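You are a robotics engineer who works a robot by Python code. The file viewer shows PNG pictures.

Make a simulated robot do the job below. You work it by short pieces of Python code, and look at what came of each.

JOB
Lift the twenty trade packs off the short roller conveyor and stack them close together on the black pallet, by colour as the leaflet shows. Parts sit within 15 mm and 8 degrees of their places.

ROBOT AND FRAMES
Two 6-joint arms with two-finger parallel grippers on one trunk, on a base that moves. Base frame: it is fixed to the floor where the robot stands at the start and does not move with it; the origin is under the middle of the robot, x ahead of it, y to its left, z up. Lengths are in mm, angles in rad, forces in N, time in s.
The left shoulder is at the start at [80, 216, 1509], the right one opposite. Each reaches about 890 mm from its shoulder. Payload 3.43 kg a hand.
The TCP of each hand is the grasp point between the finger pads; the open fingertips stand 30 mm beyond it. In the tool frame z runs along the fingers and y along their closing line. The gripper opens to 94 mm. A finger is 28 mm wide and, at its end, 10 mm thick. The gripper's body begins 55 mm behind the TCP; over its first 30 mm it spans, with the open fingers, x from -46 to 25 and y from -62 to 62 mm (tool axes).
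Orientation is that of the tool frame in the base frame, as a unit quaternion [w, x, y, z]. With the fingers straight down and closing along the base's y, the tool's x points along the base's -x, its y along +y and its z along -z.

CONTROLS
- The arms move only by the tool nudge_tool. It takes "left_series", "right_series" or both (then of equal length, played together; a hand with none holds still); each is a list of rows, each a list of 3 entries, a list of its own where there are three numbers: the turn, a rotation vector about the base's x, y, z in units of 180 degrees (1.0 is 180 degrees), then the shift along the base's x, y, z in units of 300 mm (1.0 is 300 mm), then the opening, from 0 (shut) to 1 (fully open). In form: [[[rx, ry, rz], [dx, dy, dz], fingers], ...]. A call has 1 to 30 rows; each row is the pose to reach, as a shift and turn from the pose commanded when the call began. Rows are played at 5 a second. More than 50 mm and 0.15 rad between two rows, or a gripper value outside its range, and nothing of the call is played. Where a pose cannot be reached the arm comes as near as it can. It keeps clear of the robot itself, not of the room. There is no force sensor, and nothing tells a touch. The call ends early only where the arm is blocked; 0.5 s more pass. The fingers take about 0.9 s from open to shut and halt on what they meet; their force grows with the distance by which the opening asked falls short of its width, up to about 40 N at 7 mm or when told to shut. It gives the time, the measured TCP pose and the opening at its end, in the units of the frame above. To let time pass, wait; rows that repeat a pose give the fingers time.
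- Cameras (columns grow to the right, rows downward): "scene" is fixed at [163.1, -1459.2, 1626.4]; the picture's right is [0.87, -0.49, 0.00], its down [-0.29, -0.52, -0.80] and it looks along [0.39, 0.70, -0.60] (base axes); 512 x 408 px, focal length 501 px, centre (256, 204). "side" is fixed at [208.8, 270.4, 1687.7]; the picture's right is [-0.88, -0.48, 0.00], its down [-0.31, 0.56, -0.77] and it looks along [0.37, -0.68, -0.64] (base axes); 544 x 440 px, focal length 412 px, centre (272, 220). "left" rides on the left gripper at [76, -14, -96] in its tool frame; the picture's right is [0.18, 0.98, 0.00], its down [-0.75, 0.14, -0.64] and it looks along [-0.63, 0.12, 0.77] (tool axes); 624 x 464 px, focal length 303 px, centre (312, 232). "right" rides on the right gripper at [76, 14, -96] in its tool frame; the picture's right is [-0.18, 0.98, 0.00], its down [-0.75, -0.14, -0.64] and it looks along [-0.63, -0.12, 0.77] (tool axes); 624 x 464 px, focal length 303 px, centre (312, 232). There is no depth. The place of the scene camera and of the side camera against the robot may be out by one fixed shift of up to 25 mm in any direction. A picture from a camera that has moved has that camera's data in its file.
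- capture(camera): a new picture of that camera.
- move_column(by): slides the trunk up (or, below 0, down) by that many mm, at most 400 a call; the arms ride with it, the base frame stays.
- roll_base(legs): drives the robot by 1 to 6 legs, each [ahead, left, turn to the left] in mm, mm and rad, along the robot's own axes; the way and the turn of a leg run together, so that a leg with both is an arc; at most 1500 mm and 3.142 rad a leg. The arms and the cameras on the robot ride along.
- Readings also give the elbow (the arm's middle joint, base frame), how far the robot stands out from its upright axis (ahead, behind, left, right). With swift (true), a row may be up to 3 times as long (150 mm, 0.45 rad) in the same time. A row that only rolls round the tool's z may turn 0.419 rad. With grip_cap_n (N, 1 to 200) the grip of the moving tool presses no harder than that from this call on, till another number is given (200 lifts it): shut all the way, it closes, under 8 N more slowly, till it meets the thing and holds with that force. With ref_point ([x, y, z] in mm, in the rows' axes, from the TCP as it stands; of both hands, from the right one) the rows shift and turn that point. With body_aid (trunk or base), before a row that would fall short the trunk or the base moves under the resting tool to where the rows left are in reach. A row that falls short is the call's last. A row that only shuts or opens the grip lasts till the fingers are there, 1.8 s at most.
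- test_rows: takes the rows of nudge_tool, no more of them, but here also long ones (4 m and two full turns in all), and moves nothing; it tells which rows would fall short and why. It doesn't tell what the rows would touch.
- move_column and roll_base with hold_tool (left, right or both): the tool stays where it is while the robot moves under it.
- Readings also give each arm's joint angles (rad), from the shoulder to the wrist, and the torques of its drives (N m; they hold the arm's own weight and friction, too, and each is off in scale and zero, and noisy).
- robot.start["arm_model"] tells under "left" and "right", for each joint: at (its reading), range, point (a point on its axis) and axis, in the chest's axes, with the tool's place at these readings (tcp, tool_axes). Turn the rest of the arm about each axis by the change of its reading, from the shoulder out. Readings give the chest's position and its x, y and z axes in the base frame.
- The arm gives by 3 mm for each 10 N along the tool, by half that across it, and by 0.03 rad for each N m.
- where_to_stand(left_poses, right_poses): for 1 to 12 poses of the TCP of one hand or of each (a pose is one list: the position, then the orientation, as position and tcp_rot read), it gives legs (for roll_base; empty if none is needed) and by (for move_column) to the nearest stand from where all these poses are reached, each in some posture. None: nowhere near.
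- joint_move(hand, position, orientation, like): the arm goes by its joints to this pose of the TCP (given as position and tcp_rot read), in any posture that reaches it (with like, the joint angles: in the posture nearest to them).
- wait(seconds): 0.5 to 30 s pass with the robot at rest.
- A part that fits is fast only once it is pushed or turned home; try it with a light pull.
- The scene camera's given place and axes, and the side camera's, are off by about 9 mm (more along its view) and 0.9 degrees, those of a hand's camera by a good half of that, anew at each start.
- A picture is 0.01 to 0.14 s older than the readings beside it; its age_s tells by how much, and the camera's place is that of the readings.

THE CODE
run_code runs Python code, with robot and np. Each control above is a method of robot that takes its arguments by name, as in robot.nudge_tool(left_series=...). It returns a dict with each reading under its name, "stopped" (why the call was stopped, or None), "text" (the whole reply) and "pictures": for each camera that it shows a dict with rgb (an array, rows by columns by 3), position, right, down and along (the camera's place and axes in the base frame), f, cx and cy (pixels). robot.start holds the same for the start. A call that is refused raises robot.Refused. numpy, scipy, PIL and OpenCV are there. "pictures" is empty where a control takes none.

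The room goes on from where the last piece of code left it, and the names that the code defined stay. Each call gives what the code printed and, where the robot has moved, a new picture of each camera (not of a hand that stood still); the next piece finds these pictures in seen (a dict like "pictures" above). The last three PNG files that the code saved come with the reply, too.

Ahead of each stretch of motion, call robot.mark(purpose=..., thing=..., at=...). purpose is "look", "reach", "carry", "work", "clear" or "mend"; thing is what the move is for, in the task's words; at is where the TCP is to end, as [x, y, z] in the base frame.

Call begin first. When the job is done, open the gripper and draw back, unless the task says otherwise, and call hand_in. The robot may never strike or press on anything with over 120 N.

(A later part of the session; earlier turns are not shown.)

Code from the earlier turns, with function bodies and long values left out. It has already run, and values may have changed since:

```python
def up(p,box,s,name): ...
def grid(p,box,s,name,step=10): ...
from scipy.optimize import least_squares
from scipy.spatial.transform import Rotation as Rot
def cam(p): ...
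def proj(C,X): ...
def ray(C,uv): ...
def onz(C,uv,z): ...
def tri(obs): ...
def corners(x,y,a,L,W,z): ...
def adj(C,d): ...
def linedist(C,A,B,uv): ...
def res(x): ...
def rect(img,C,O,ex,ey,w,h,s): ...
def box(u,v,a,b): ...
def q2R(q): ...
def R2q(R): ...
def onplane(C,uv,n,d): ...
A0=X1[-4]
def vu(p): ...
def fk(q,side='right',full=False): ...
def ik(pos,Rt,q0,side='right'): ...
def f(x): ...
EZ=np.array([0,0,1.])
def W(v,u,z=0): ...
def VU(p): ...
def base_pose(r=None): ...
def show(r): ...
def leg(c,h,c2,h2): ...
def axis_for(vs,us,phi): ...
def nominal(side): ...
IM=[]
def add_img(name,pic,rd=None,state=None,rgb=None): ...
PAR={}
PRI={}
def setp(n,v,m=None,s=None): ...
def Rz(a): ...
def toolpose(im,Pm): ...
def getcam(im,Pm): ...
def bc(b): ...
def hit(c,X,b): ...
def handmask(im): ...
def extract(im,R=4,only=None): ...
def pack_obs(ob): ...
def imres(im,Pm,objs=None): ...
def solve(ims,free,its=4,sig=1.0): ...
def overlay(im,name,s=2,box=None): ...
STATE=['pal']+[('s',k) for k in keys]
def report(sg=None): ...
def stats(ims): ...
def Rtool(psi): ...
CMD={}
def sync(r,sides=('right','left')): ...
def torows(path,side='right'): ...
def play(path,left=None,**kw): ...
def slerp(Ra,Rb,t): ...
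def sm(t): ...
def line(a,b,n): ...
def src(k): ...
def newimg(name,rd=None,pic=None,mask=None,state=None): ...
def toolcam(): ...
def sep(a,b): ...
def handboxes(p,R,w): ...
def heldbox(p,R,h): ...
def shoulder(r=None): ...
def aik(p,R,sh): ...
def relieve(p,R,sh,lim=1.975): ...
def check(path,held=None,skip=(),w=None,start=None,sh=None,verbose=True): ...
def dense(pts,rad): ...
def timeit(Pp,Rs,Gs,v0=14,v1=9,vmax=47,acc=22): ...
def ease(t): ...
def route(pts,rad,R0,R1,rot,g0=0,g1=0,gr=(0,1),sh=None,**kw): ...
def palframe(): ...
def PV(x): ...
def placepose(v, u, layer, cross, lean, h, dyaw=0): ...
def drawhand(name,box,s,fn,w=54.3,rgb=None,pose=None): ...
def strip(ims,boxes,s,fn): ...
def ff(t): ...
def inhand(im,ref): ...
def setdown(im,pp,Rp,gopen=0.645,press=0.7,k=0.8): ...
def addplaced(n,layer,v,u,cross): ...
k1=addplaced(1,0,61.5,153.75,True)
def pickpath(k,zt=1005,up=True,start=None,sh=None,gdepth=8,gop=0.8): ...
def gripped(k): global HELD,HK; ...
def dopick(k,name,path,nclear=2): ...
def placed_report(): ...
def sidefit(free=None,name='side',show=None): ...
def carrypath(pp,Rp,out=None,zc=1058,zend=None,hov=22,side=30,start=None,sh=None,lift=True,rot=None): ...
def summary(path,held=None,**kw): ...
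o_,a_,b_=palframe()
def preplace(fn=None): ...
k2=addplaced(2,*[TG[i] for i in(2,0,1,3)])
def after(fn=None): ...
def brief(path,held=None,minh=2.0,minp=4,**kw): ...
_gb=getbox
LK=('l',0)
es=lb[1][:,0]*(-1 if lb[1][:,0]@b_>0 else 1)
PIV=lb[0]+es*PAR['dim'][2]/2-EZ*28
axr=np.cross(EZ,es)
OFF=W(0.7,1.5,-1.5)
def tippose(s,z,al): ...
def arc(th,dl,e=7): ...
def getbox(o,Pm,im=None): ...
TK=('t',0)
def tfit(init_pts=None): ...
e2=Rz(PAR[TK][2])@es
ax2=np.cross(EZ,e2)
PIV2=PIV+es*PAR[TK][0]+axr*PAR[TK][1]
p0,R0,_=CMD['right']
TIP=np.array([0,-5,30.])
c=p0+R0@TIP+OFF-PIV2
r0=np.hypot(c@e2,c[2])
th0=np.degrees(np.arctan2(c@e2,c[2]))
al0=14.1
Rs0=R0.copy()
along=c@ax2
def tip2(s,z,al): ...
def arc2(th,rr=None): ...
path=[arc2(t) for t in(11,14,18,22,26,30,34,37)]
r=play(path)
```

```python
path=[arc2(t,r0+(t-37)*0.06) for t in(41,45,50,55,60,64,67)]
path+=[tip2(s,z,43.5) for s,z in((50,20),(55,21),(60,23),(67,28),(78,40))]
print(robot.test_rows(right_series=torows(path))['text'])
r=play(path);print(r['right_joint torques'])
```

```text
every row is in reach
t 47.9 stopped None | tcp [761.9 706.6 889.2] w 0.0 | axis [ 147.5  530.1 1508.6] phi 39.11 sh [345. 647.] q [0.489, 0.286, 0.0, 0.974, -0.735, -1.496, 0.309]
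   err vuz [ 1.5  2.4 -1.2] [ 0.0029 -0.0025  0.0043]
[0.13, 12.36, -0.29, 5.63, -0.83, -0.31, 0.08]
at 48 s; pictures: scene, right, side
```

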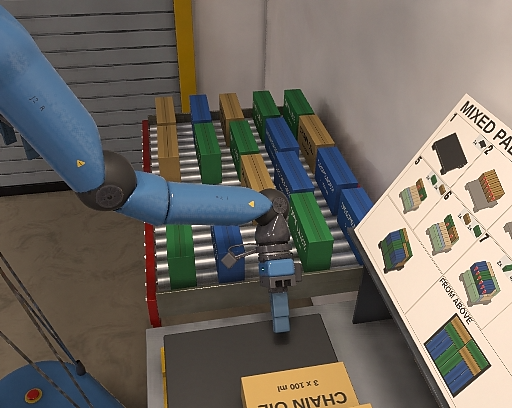

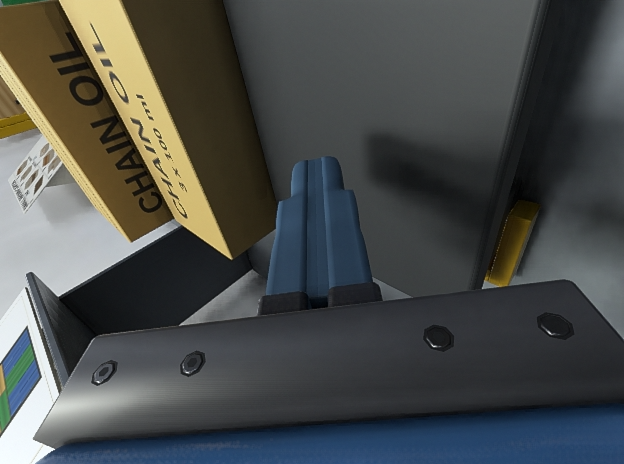

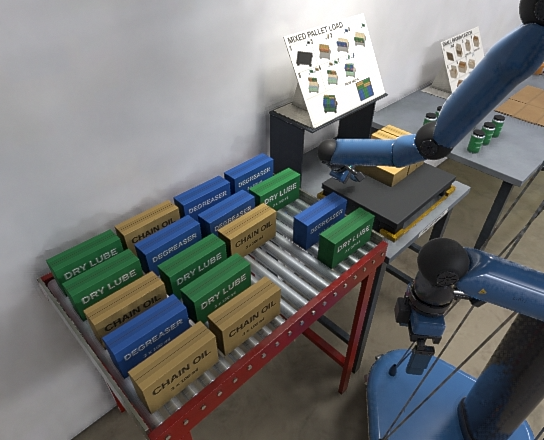

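```python
STATE.remove(TK);STATE.append(LK)
ia=newimg('right');ib=newimg('side');ic=newimg('scene')
ib['mask']=[[(318,138),(345,138),(420,132),(450,160),(400,168),(365,168),(360,185),(330,185)]]
Cs_=getcam(ic,PAR);zt=PAR['pal'][5]+56
A_=onz(Cs_,(342,362),zt);B_=onz(Cs_,(241.5,377),zt);print(PV(A_),PV(B_))
d=(A_-B_)/np.linalg.norm(A_-B_);cen=(A_+B_)/2+np.cross(d,EZ)*49.2
setp(LK,[cen[0],cen[1],np.arctan2(d[1],d[0])+np.pi/2],s=[4,4,.03])
for k in(k1,k2): PRI[k]=(PAR[k].copy(),np.array([3,3,.03]))
for R in(8,5,3):
    for i_ in(ia,ib,ic): i_['obs']=pack_obs(extract(i_,R if i_ is ia else 2))
    solve([ia,ib,ic],[LK,k1,k2,('i',ia['id'])])
placed_report();print('lying',PV([*PAR[LK][:2],0]).round(1),np.degrees(PAR[LK][2]-PAR['pal'][2])-90)
overlay(ia,'a.png');overlay(ib,'b.png',7,(320,100,470,230))
def plan2():
    rows=[];yc=4.;yi=-8.5
    def pose(th,dl,al,slide=0):
        t=np.radians(th);a=np.radians(al);rel=a-t
        n=np.array([np.sin(t),np.cos(t)]);tg=np.array([np.cos(t),-np.sin(t)]);ty=np.array([np.cos(a),-np.sin(a)])
        c=n*(56-dl)+[-slide,0]
        o=c-ty*yc if rel>=0 else c-tg*(yc-yi)-ty*yi
        return (o[0],o[1],al)
    rows+=[pose(0,-3,12),pose(0,3,12),pose(0.5,6.5,12)]
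    for th in(4,9,14,19,24,29,34,38,42,46,50,54,58,62,66,70):
        rows.append(pose(th,np.interp(th,[0,20,34,70],[6.5,6.5,5.5,5.5]),np.interp(th,[0,22,70],[12,30,43]),np.interp(th,[34,70],[0,7])))
    s,z,a=rows[-1];rows+=[(s+5,z,a),(s+11,z,a),(s+18,z+1,a),(s+28,z+8,a)]
    return np.array(rows)
def sim(rows,mp,mf,Wt,ds,dz):
    N=len(mp);m=Wt/9810.;I=m*(98.5**2+56**2)/12;X=np.tile([-49.25,28.],(N,1));V=np.zeros((N,2));th=np.zeros(N);om=np.zeros(N);dt=4e-4
    br=np.zeros((6,N));T=np.arange(len(rows))*.2;tr=[]
    for it in range(int((T[-1]+.8)/dt)):
        t=it*dt;o=np.stack([np.interp(t,T,rows[:,0])+ds,np.interp(t,T,rows[:,1])+dz],1);a=np.radians(np.interp(t,T,rows[:,2]))
        o2=np.array([np.interp(t+dt,T,rows[:,0])-np.interp(t,T,rows[:,0]),np.interp(t+dt,T,rows[:,1])-np.interp(t,T,rows[:,1])])/dt;oa=(np.radians(np.interp(t+dt,T,rows[:,2]))-a)/dt
        tg=np.stack([np.cos(th),-np.sin(th)],1);n=np.stack([np.sin(th),np.cos(th)],1);F=np.zeros((N,2));F[:,1]-=Wt;M=np.zeros(N)
        def contact(j,P_,nn,pen,vo,k,kt,mu,ok=True):
            nonlocal F,M
            rr=P_-X;v=V+om[:,None]*np.stack([rr[:,1],-rr[:,0]],1)-vo;tt=np.stack([nn[:,1],-nn[:,0]],1)
            fn=np.where((pen>0)&ok,np.maximum(k*pen-.03*(v*nn).sum(1),0),0);vt=(v*tt).sum(1)
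            br[j]=np.clip(br[j]-kt*vt*dt,-mu*fn,mu*fn);ft=np.clip(br[j]-.02*vt,-mu*fn,mu*fn);f=nn*fn[:,None]+tt*ft[:,None];F+=f;M+=rr[:,1]*f[:,0]-rr[:,0]*f[:,1]
        up_=np.tile([0,1.],(N,1))
        for j,(x_,y_) in enumerate(((49.25,-28),(-49.25,-28),(49.25,28))):
            P_=X+tg*x_+n*y_;contact(j,P_,up_,-P_[:,1],0,40,40,mp)
        ty=np.array([np.cos(a),-np.sin(a)]);tu=np.array([np.sin(a),np.cos(a)]);K=X+tg*49.25+n*28;E=o-ty*8.5
        vf=lambda P_:o2+oa*np.stack([(P_-o)[:,1],-(P_-o)[:,0]],1)
        pc=((K-o)@tu);yk=(K-o)@ty;pe=-((E-K)*n).sum(1);xe=((E-K)*tg).sum(1)
        okc=(np.abs(yk)<8.5)&(pc<14);oke=(xe<-2)&(pe<14);use=np.where(okc&oke,pc>pe,okc)
        contact(3,np.where(use[:,None],K,E+n*pe[:,None]),-np.where(use[:,None],tu,n),np.where(use,pc,pe),vf(np.where(use[:,None],K,E)),2.1,4,mf,okc|oke)
        V+=F/m[:,None]*dt;om+=M/I*dt;X+=V*dt;th+=om*dt
        if it%500==0: tr.append(np.degrees(th).copy())
    return np.degrees(th),np.array(tr),X
import itertools
G_=np.array(list(itertools.product([.3,.4,.55],[.45,.6,1.],[3.5,6],[-1.5,1.5],[-1.5,1.5])))
rows2=plan2();print(rows2.round(1).tolist())
th,tr,Xf=sim(rows2,*G_.T);print((np.abs(th-90)<5).mean());print(G_[np.abs(th-90)>5]);print(tr[:,40].round(),Xf[:,0].round()[::6])
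```

```text
[146.41167205 -41.1663084   56.        ] [-30.8123831  -43.34777538  56.        ]
(1, 0) [ 63.4 156.2] -0.77 | (2, 0) [60.4 96. ] 0.7 | 
lying [  58.2    6.7 -830.6] -0.10116378771211032
[[-3.9, 59.8, 12.0], [-3.9, 53.8, 12.0], [-3.5, 50.3, 12.0], [-0.4, 50.4, 15.3], [4.0, 50.2, 19.4], [8.3, 49.6, 23.5], [12.6, 48.7, 27.5], [16.8, 47.5, 30.5], [20.9, 46.0, 31.9], [25.0, 44.2, 33.2], [27.5, 42.7, 34.3], [29.9, 41.0, 35.4], [32.1, 39.0, 36.5], [34.3, 36.9, 37.6], [36.3, 34.5, 38.7], [38.1, 31.9, 39.8], [39.7, 29.2, 40.8], [41.2, 26.3, 41.9], [42.4, 23.2, 43.0], [47.4, 23.2, 43.0], [53.4, 23.2, 43.0], [60.4, 24.2, 43.0], [70.4, 31.2, 43.0]]
0.625
[[ 0.3   0.45  3.5  -1.5   1.5 ]
 [ 0.3   0.45  3.5   1.5   1.5 ]
 [ 0.3   0.45  6.   -1.5  -1.5 ]
 [ 0.3   0.45  6.   -1.5   1.5 ]
 [ 0.3   0.45  6.    1.5  -1.5 ]
 [ 0.3   0.45  6.    1.5   1.5 ]
 [ 0.3   0.6   6.   -1.5   1.5 ]
 [ 0.3   0.6   6.    1.5  -1.5 ]
 [ 0.3   0.6   6.    1.5   1.5 ]
 [ 0.4   0.45  3.5  -1.5   1.5 ]
 [ 0.4   0.45  3.5   1.5   1.5 ]
 [ 0.4   0.45  6.   -1.5  -1.5 ]
 [ 0.4   0.45  6.   -1.5   1.5 ]
 [ 0.4   0.45  6.    1.5  -1.5 ]
 [ 0.4   0.45  6.    1.5   1.5 ]
 [ 0.4   0.6   6.   -1.5   1.5 ]
 [ 0.4   0.6   6.    1.5  -1.5 ]
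 [ 0.4   0.6   6.    1.5   1.5 ]
 [ 0.55  0.45  3.5  -1.5   1.5 ]
 [ 0.55  0.45  3.5   1.5   1.5 ]
 [ 0.55  0.45  6.   -1.5  -1.5 ]
 [ 0.55  0.45  6.   -1.5   1.5 ]
 [ 0.55  0.45  6.    1.5  -1.5 ]
 [ 0.55  0.45  6.    1.5   1.5 ]
 [ 0.55  0.6   6.   -1.5   1.5 ]
 [ 0.55  0.6   6.    1.5  -1.5 ]
 [ 0.55  0.6   6.    1.5   1.5 ]]
[ 0.  0.  0.  4.  9. 14. 20. 25. 30. 33. 37. 40. 45. 55. 58. 62. 65. 69.
 73. 90. 90. 90. 90. 90. 90. 90.] [  9. -49.  11.  14.  11. -49.  12.  15.  12. -49.  14.  16.]
at 48 s; pictures: a.png, b.png
```

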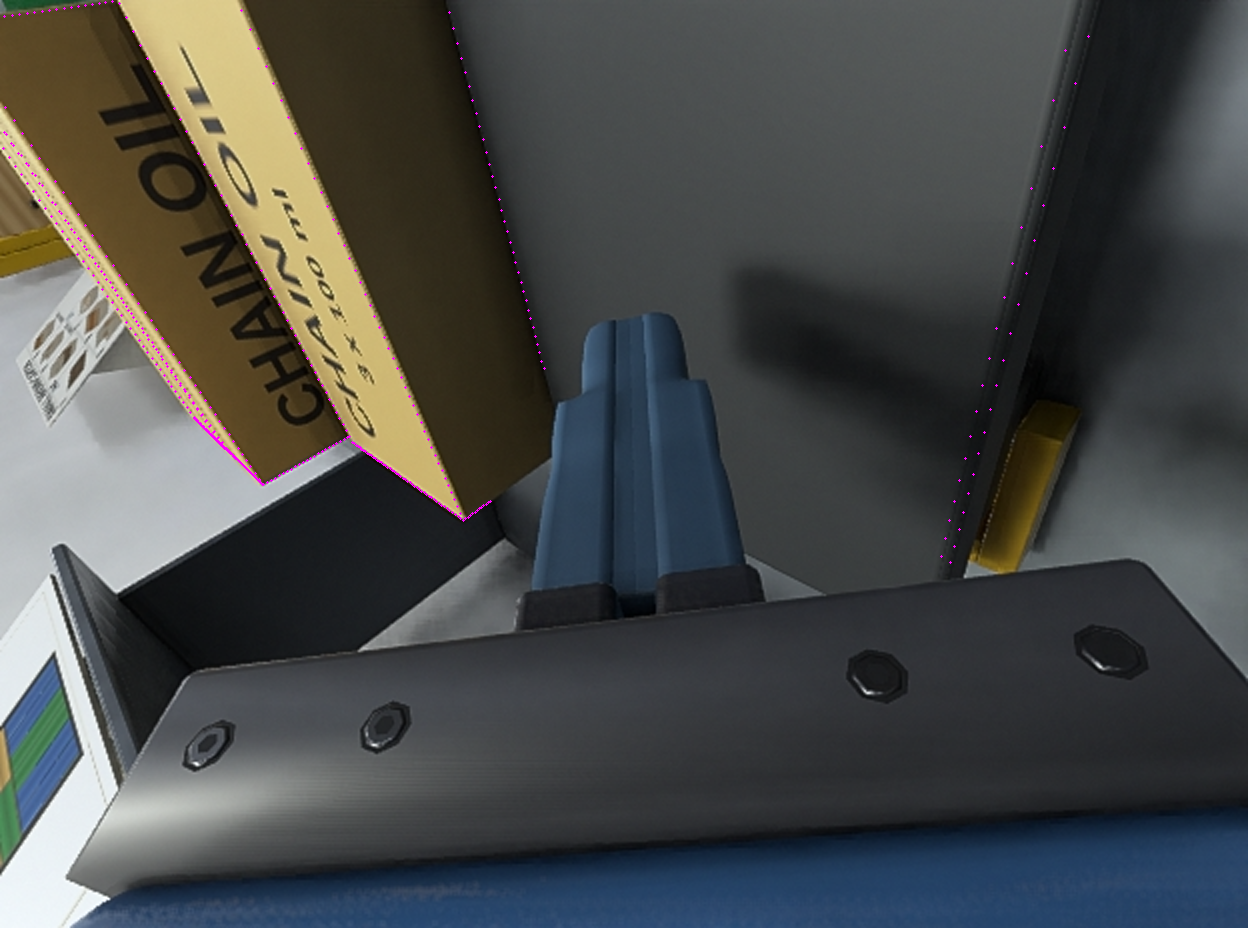

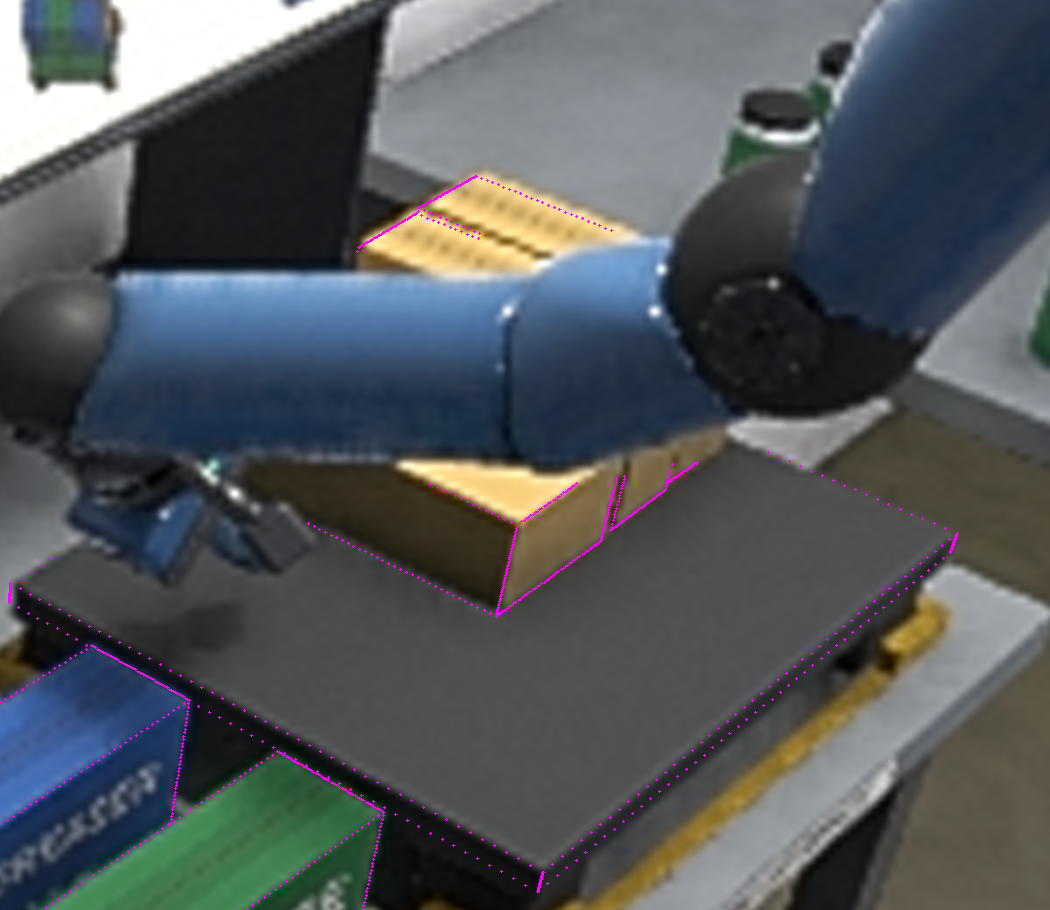

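```python
def torow(pose,piv,e):
    p,R,_=pose;o=p+R@[0,0,30.]+OFF-piv;return (o@e,o[2],np.degrees(np.arctan2(-R[:,2]@e,-R[2,2])))
TIP=np.array([0,-9,30.]);A_=[arc(0,-1),arc(0,3),arc(1,4.5)]+[arc(t,4.5) for t in(5,10,16,22,27,30,30,30)]
TIP=np.array([0,-5,30.]);B_=[arc2(t) for t in(11,14,18,22,26,30,34,37,37,37)];C_=[arc2(t,r0+(t-37)*0.06) for t in(41,45,50,55,60,64,67)]+[tip2(s,z,43.5) for s,z in((50,20),(55,21),(60,23),(67,28),(78,40))]
rows1=np.array([torow(q,PIV,es) for q in A_+B_+C_])
G1=np.array(list(itertools.product([.25,.3,.35,.4,.5],[.6,.8,1.2],[3.5,4.5,6,8],[-2,0],[-1.5,0,1.5])))
thA,_,XA=sim(rows1[:len(A_)],*G1.T);thB,_,XB=sim(rows1[:len(A_)+len(B_)],*G1.T);thC,trC,XC=sim(rows1,*G1.T)
pv=lambda th,X:X[:,0]+49.25*np.cos(np.radians(th))-28*np.sin(np.radians(th))
sc_=np.abs(thA-7.3)+np.abs(pv(thA,XA)-17)+np.abs(thB-35.2)+np.abs(pv(thB,XB)-16.5)
for i in np.argsort(sc_)[:14]: print(G1[i],thA[i].round(1),pv(thA,XA)[i].round(1),thB[i].round(1),pv(thB,XB)[i].round(1),'end',thC[i].round(),XC[i,0].round(),trC[21:33,i].round())
```

```text
[0.35 0.8  6.   0.   1.5 ] 9.8 17.0 35.2 16.8 end 90.0 36.0 [39. 46. 52. 56. 61. 64. 67. 91. 90. 90. 90. 90.]
[0.35 1.2  6.   0.   1.5 ] 9.9 17.1 35.3 16.9 end 90.0 37.0 [39. 47. 52. 56. 61. 65. 67. 89. 90. 90. 90. 90.]
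[ 0.4  1.2  8.  -2.   1.5] 9.9 16.7 35.4 16.5 end 90.0 36.0 [39. 43. 51. 57. 61. 65. 68. 84. 90. 90. 90. 90.]
[0.4 1.2 8.  0.  1.5] 9.0 17.5 34.7 17.2 end 90.0 38.0 [38. 42. 49. 55. 60. 64. 67. 82. 90. 90. 90. 90.]
[0.35 0.8  8.   0.   0.  ] 10.2 16.7 35.9 16.5 end 90.0 36.0 [40. 47. 53. 58. 63. 66. 69. 93. 90. 90. 90. 90.]
[0.35 1.2  8.   0.   0.  ] 10.2 16.7 35.9 16.5 end 90.0 37.0 [40. 47. 53. 58. 63. 66. 69. 91. 90. 90. 90. 90.]
[ 0.35  1.2   6.   -2.    1.5 ] 10.7 16.4 35.9 16.2 end 90.0 35.0 [41. 49. 54. 58. 63. 66. 69. 91. 90. 90. 90. 90.]
[ 0.35  0.8   6.   -2.    1.5 ] 10.6 16.3 35.9 16.0 end 90.0 34.0 [41. 49. 54. 58. 63. 66. 69. 92. 90. 90. 90. 90.]
[ 0.35  0.8   8.   -2.    0.  ] 11.0 16.0 36.5 15.8 end 90.0 34.0 [40. 49. 54. 59. 63. 67. 70. 93. 90. 90. 90. 90.]
[ 0.35  1.2   8.   -2.    0.  ] 11.0 16.0 36.5 15.8 end 90.0 35.0 [40. 49. 54. 59. 63. 67. 70. 91. 90. 90. 90. 90.]
[ 0.3  1.2  6.  -2.   1.5] 7.2 19.6 32.9 19.3 end 90.0 33.0 [47. 50. 55. 59. 63. 67. 73. 90. 90. 90. 90. 90.]
[ 0.3  0.8  6.  -2.   1.5] 7.2 19.6 32.9 19.3 end 90.0 32.0 [47. 50. 55. 59. 63. 67. 78. 90. 90. 90. 90. 90.]
[ 0.35  1.2   8.   -2.    1.5 ] 6.7 19.6 32.7 19.3 end 90.0 35.0 [36. 41. 52. 57. 62. 65. 68. 89. 90. 90. 90. 90.]
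[ 0.3  0.8  8.  -2.   0. ] 6.6 19.9 32.8 19.6 end 90.0 29.0 [38. 51. 56. 60. 64. 74. 90. 90. 90. 90. 90. 90.]
at 48 s; pictures: none, as the robot has not moved
```

```python
def pose2(th,dl,al,slide=0,yc=4.,yi=-8.5):
    t=np.radians(th);a=np.radians(al);rel=a-t
    n=np.array([np.sin(t),np.cos(t)]);tg=np.array([np.cos(t),-np.sin(t)]);ty=np.array([np.cos(a),-np.sin(a)])
    c=n*(56-dl)+[-slide,0];o=c-ty*yc if rel>=0 else c-tg*(yc-yi)-ty*yi
    return (o[0],o[1],al)
def plan2(d0=9.5,d1=7,sl=6,a0=10,a1=46):
    rows=[pose2(0,-3,a0),pose2(0,4,a0),pose2(0.5,d0,a0)]
    for th in(4,9,14,19,24,29,34,38,42,46,50,54,58,62,66,70,74):
        rows.append(pose2(th,np.interp(th,[0,10,34,70],[d0,d0,d1,d1]),np.interp(th,[0,28,74],[a0,33,a1]),np.interp(th,[34,74],[0,sl])))
    s,z,a=rows[-1];rows+=[(s+5,z,a),(s+11,z,a),(s+18,z+1,a),(s+28,z+8,a)]
    return np.array(rows)
G2=np.array(list(itertools.product([.3,.35,.42],[.7,.85,1.2],[5,6.5,8],[-1.5,1.5],[-1,1.5])))
for kw in(dict(),dict(d0=11,d1=8),dict(d0=11,d1=8,sl=2)):
    rows2=plan2(**kw);th,tr,Xf=sim(rows2,*G2.T);print(kw,(np.abs(th-90)<5).mean(),G2[np.abs(th-90)>5].tolist()[:8]);print(tr[:,52].round(),Xf[:,0].round()[::9],rows2[-5].round(1))
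```

```text
{} 0.9722222222222222 [[0.3, 0.7, 8.0, 1.5, 1.5], [0.35, 0.7, 8.0, 1.5, 1.5], [0.42, 0.7, 8.0, 1.5, 1.5]]
[ 0.  0.  0.  3.  8. 13. 19. 24. 29. 34. 36. 39. 43. 54. 57. 61. 65. 69.
 72. 76. 90. 90. 90. 90. 90. 90. 90.] [ 8. 13. 15. 16. 11. 13. 16. 16. 12. 14. 16. 17.] [43.6 19.4 46. ]
{'d0': 11, 'd1': 8} 1.0 []
[ 0.  0.  0.  3.  8. 14. 19. 24. 29. 34. 36. 39. 43. 55. 59. 62. 65. 69.
 72. 76. 90. 90. 90. 90. 90. 90. 90.] [ 7. 12. 14. 15. 10. 12. 15. 15. 11. 13. 15. 16.] [42.6 19.1 46. ]
{'d0': 11, 'd1': 8, 'sl': 2} 1.0 []
[ 0.  0.  0.  3.  8. 14. 19. 24. 29. 34. 37. 40. 44. 55. 59. 62. 66. 69.
 73. 76. 90. 90. 90. 90. 90. 90. 90.] [10. 16. 18. 19. 11. 16. 19. 19. 15. 17. 19. 20.] [46.6 19.1 46. ]
at 48 s; pictures: none, as the robot has not moved
```

```python
rows2=plan2(d0=10.5,d1=7.5,sl=3)
lp=PAR[LK];lb=getbox(LK,PAR)
es=lb[1][:,0]*(-1 if lb[1][:,0]@b_>0 else 1);PIV=lb[0]+es*PAR['dim'][2]/2-EZ*28;axr=np.cross(EZ,es)
Rb0=Rtool(lp[2]-np.pi/2-A0-np.pi);TIP=np.array([0,0,30.]);OFF=W(1.5,1.5,-1.5)
AP=[tippose(*q) for q in rows2];p0,R0,_=CMD['right']
path=route([p0,tippose(35,88,15)[0],AP[0][0]+EZ*22,AP[0][0]],[(25,20),(15,14)],R0,AP[0][1],(0,2.0),v1=7)+AP[1:11]
for p,R,g in path: print(torow((p,R,g),PIV,es).__repr__().replace('np.float64','')[:200] if 0 else np.round(torow((p,R,g),PIV,es),1),end=' ')
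print(robot.test_rows(right_series=torows(path+AP[11:]))['text'])
robot.mark(purpose='mend',thing='fallen tan trade pack',at=AP[-1][0].tolist())
r=play(path);print(r['right_joint torques'])
STATE.remove(LK);STATE.append(TK);setp(TK,[0,0,0,np.radians(37)],s=[5,5,.05,.2]);ta=tfit()
```

```text
[80.4 48.  40.7] [55.5 68.2 34.5] [34.  83.7 27.5] [19.  86.5 20.4] [ 5.5 83.3 13.3] [-3.8 71.2 10. ] [-3.9 59.7 10. ] [-3.9 52.7 10. ] [-3.5 46.2 10. ] [-0.7 46.3 13.3] [ 3.3 46.1 17.4] [ 7.4 46.1 21.5] [11.6 45.8 25.6] [15.7 45.1 29.7] [19.9 44.1 33.3] [23.8 42.5 34.7] [26.6 40.9 35.8] every row is in reach
t 51.8 stopped None | tcp [754.6 773.7 900.2] w 0.0 | axis [ 144.8  529.8 1508.6] phi 39.11 sh [343. 647.] q [0.7, 0.197, 0.0, 1.19, -0.637, -1.415, 0.094]
   err vuz [-0.7 -1.6  2.9] [-0.0027 -0.0031 -0.0038]
[1.46, 8.32, -0.32, 3.42, 0.05, 0.35, 0.09]
pivot s -0.8 along -0.5 yaw -0.4 roll 36.2 tip edge rel. to corner (out,along,up) [-13.2   2.3  -2. ] [-10.2   2.3  -2. ] [-3.2  2.3 -1.9]
at 52 s; pictures: scene, right, side, a.png, b.png
```

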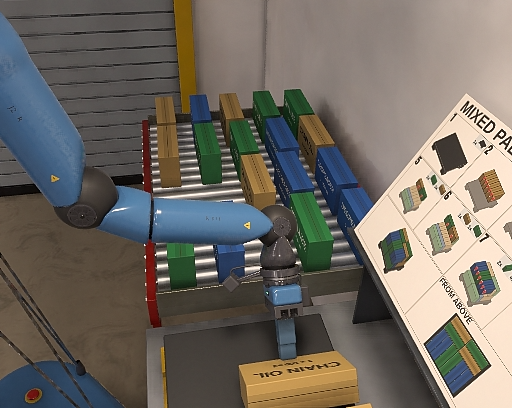

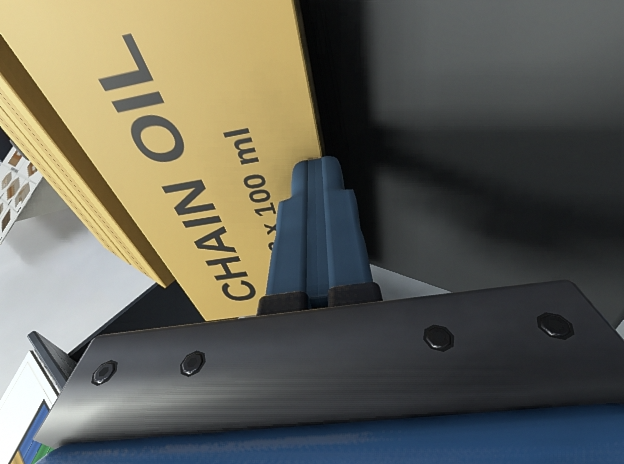

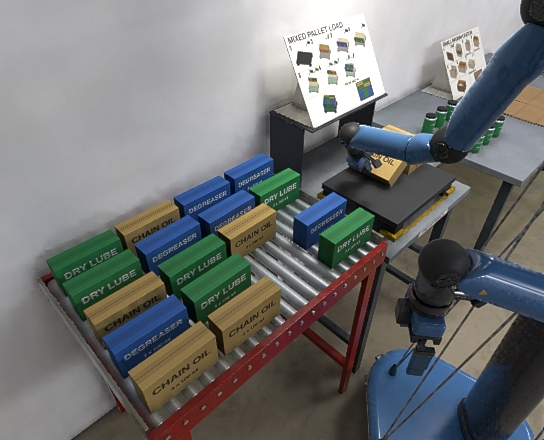

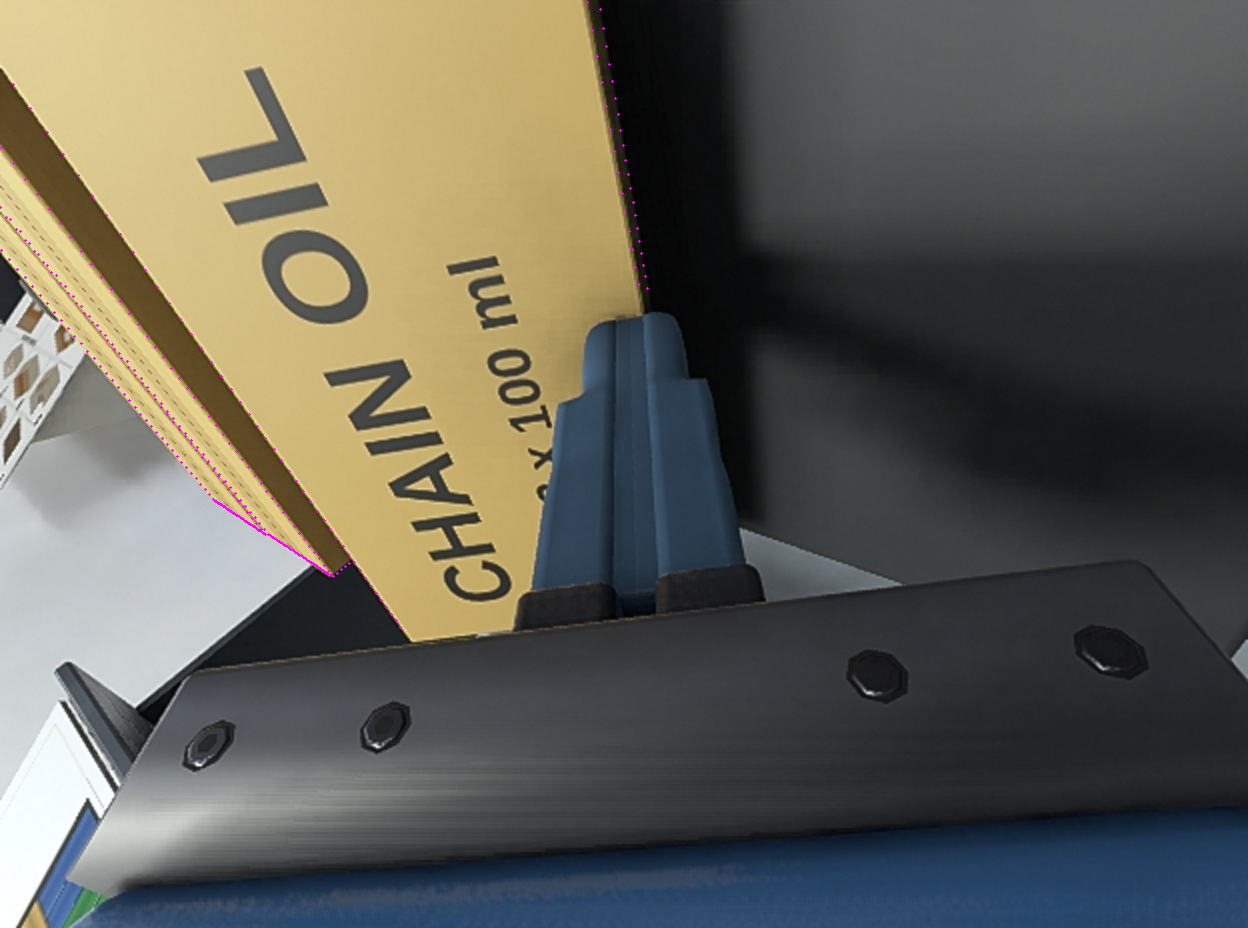

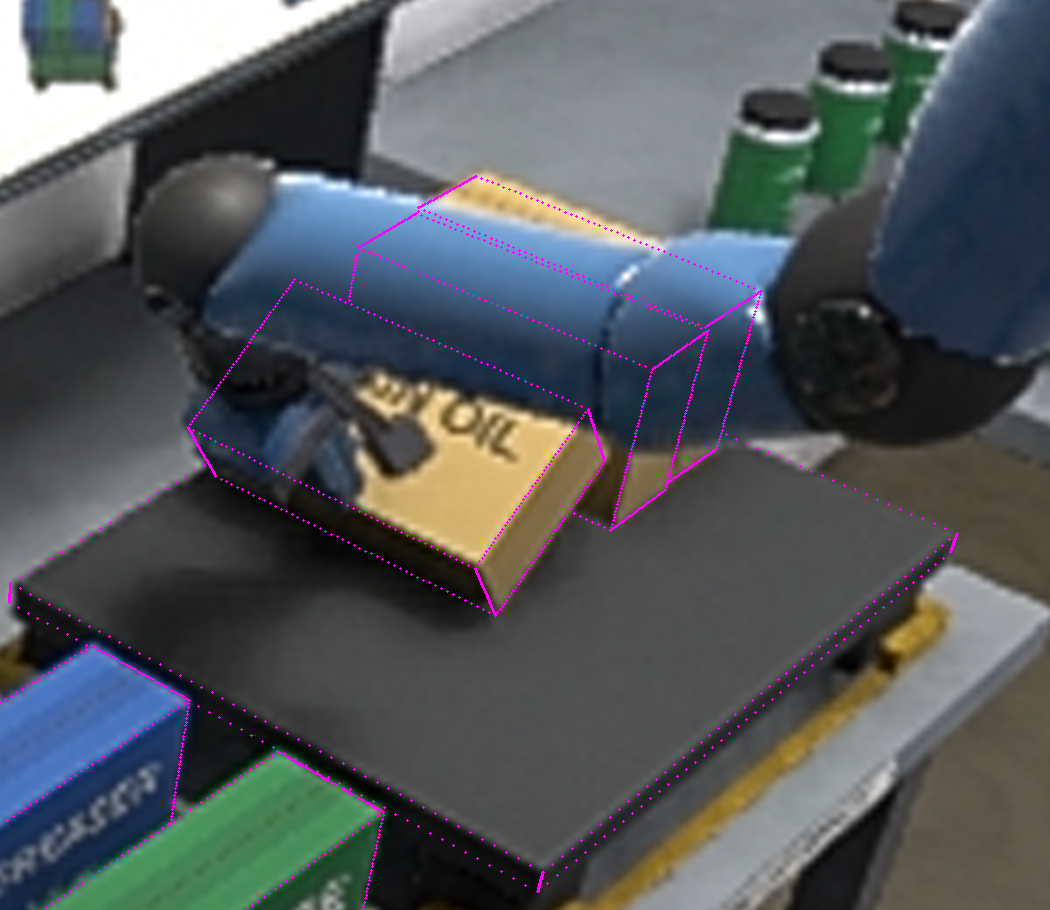

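```python
def late(th): return pose2(th,np.interp(th,[38,50,74],[7.5,9,9.5]),np.interp(th,[0,28,74],[10,33,46]),np.interp(th,[34,74],[0,3]))
path=[tippose(*late(t)) for t in(41,45,49,53,57,61,65,68)]
r=play(path);print(r['right_joint torques'])
grid(robot.capture(camera='scene')['pictures']['scene'],(200,290,400,408),5,'c.png',20)
```

```text
t 53.7 stopped None | tcp [755.7 758.1 875.9] w 0.0 | axis [ 146.9  530.7 1508.2] phi 39.11 sh [345. 648.] q [0.602, 0.251, 0.0, 0.967, -0.792, -1.374, 0.305]
   err vuz [ 0.5  1.7 -0.7] [-0.0027  0.0004  0.0019]
[-0.01, 11.23, -0.43, 6.11, -1.03, -0.19, 0.07]
at 54 s; pictures: scene, right, side, c.png
```

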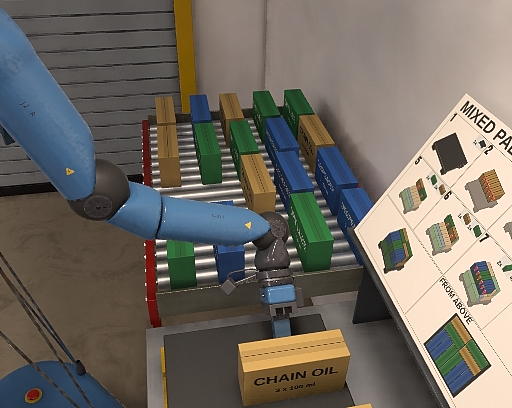

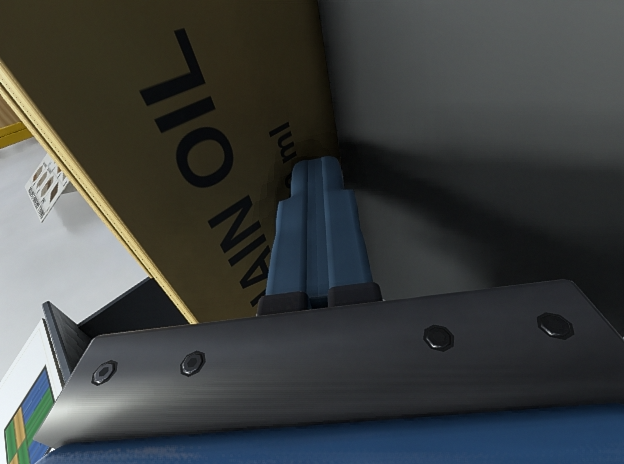

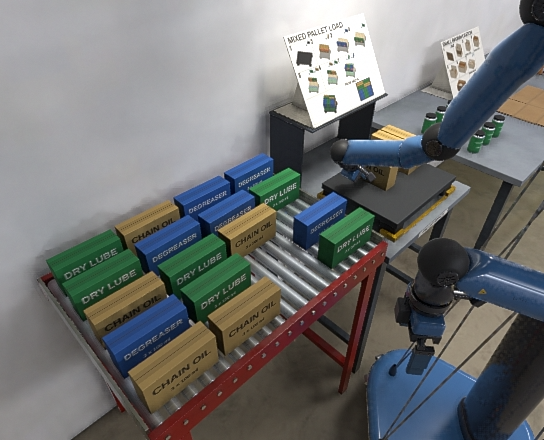

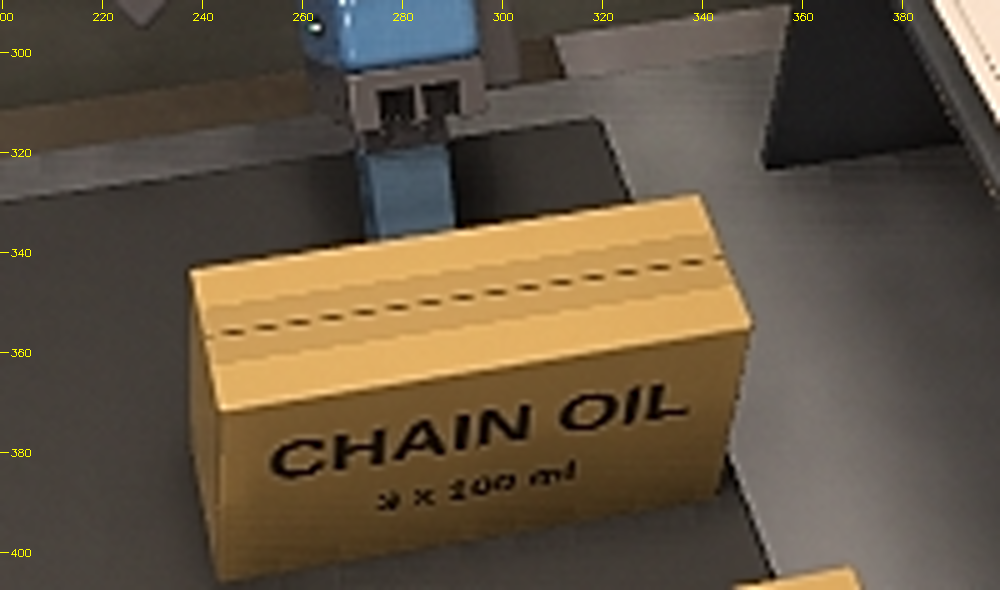

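```python
PAR[TK][:]=[-14,0,0,np.radians(90)]
ta=tfit([(2,(238,344)),(2,(339.5,329)),(2,(350.5,355.5)),(2,(244,372)),(2,(243.5,406)),(2,(344,388.5))])
bx=getbox(TK,PAR);print(PV(bx[0]),np.degrees(PAR[TK][2]+lp[2]-PAR['pal'][2])-90)
overlay(IM[-1],'c.png',5,(200,290,400,408))
```

```text
[-1.87346921e+01 -1.51274839e+00  2.19760366e-03  1.56034845e+00] [ 0.3 -0.2  0.2 -0.3  0.  -0.2 -0.   0.3  0.3 -0.1 -0.8  0.5]
pivot s -18.7 along -1.3 yaw 0.2 roll 88.5 tip edge rel. to corner (out,along,up) [-29.6   2.9  -0.2] [-27.5   2.9   1.9] [-22.4   2.8   6.7]
[ 59.52698297 -50.58303244  49.95030378] 0.09145759921719332
at 54 s; pictures: a.png, b.png, c.png
```

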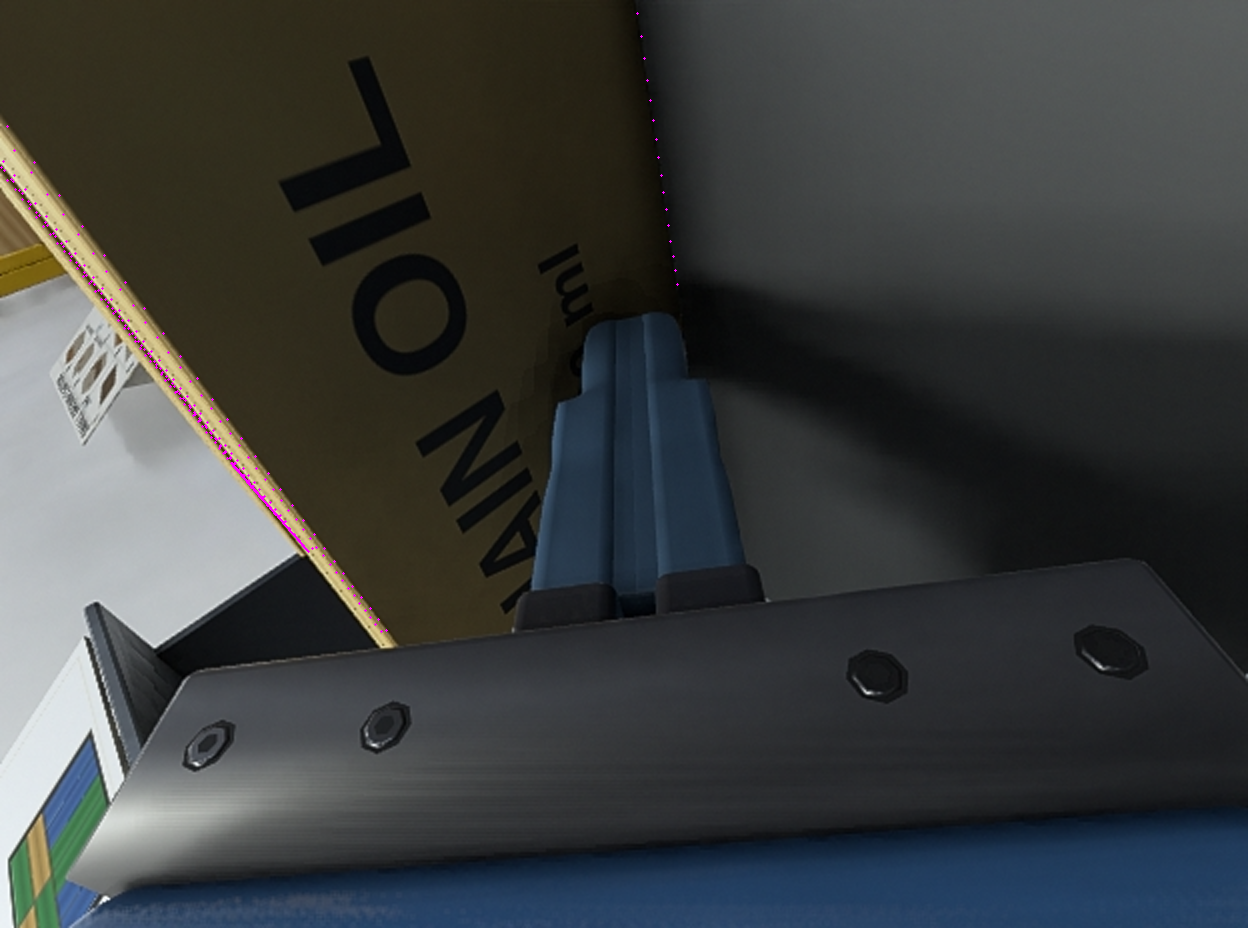

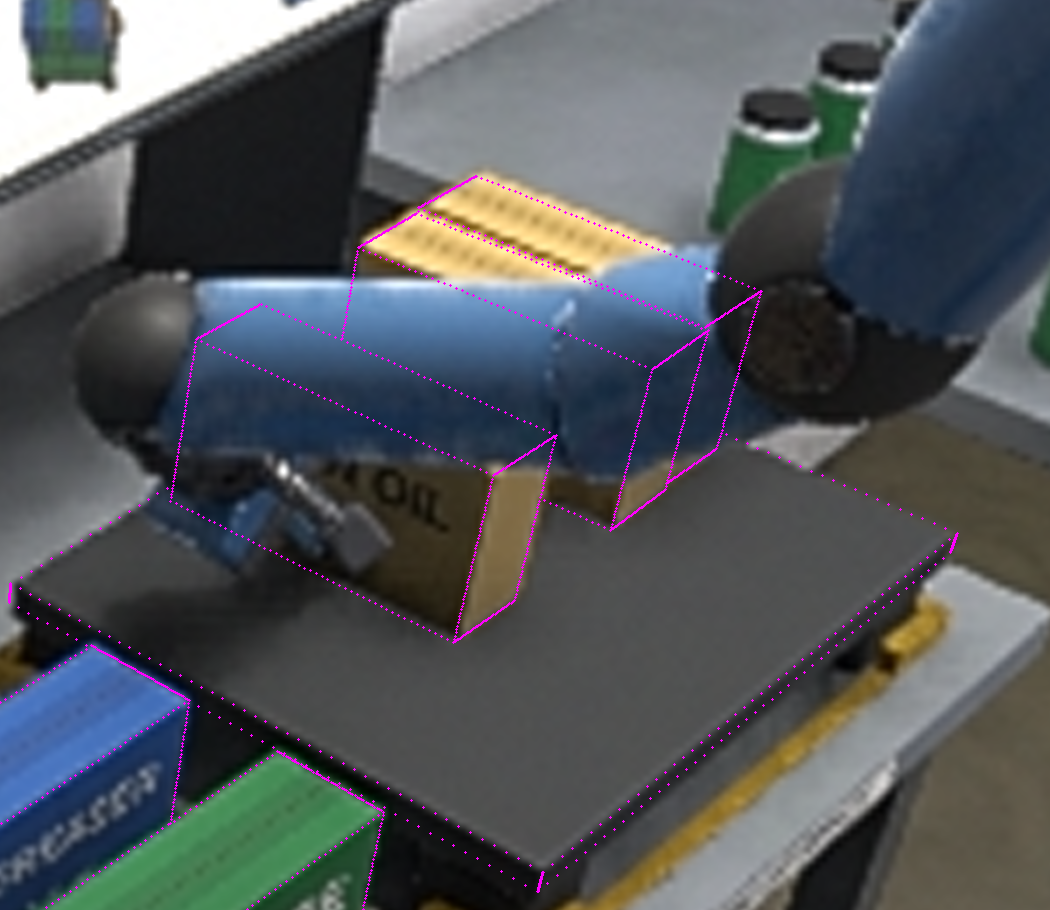

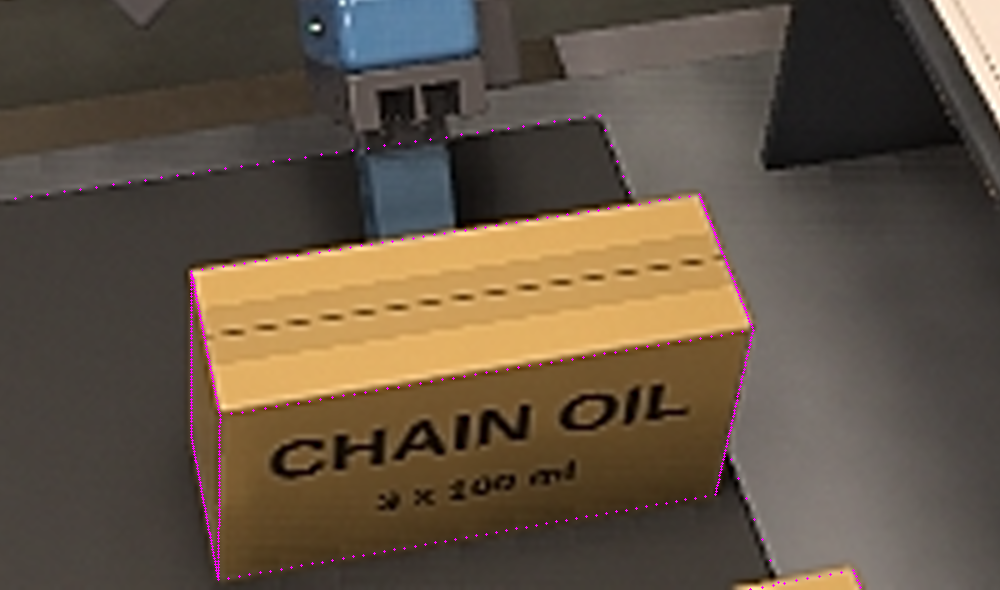

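```python
p0,R0,_=CMD['right'];D=85.0
path=[(p0+b_*D*sm(t)+a_*1.5*t-EZ*3*min(1,3*t),R0,0.) for t in np.arange(1,9)/8]
print(robot.test_rows(right_series=torows(path))['text'])
robot.mark(purpose='mend',thing='fallen tan trade pack',at=path[-1][0].tolist())
r=play(path)
STATE.remove(TK);k3=addplaced(3,0,61,33.5,True)
ia=newimg('right');ic=newimg('scene')
for R in(6,4,3):
    for i_ in(ia,ic): i_['obs']=pack_obs(extract(i_,R if i_ is ia else min(R,3)))
    solve([ia,ic],[k3,('i',ia['id'])])
placed_report();overlay(ic,'a.png',5,(200,290,400,408))
```

```text
every row is in reach
t 55.5 stopped None | tcp [758.  843.6 872.1] w 0.0 | axis [ 147.1  530.7 1508.2] phi 39.11 sh [345. 648.] q [0.81, 0.272, 0.0, 0.923, -0.831, -1.216, 0.182]
   err vuz [ 0.8  2.2 -1.5] [-0.0011 -0.001  -0.0008]
(1, 0) [ 63.4 156.2] -0.77 | (2, 0) [60.4 96. ] 0.7 | (3, 0) [61.  34.9] -0.11 |
at 56 s; pictures: scene, right, side, a.png
```

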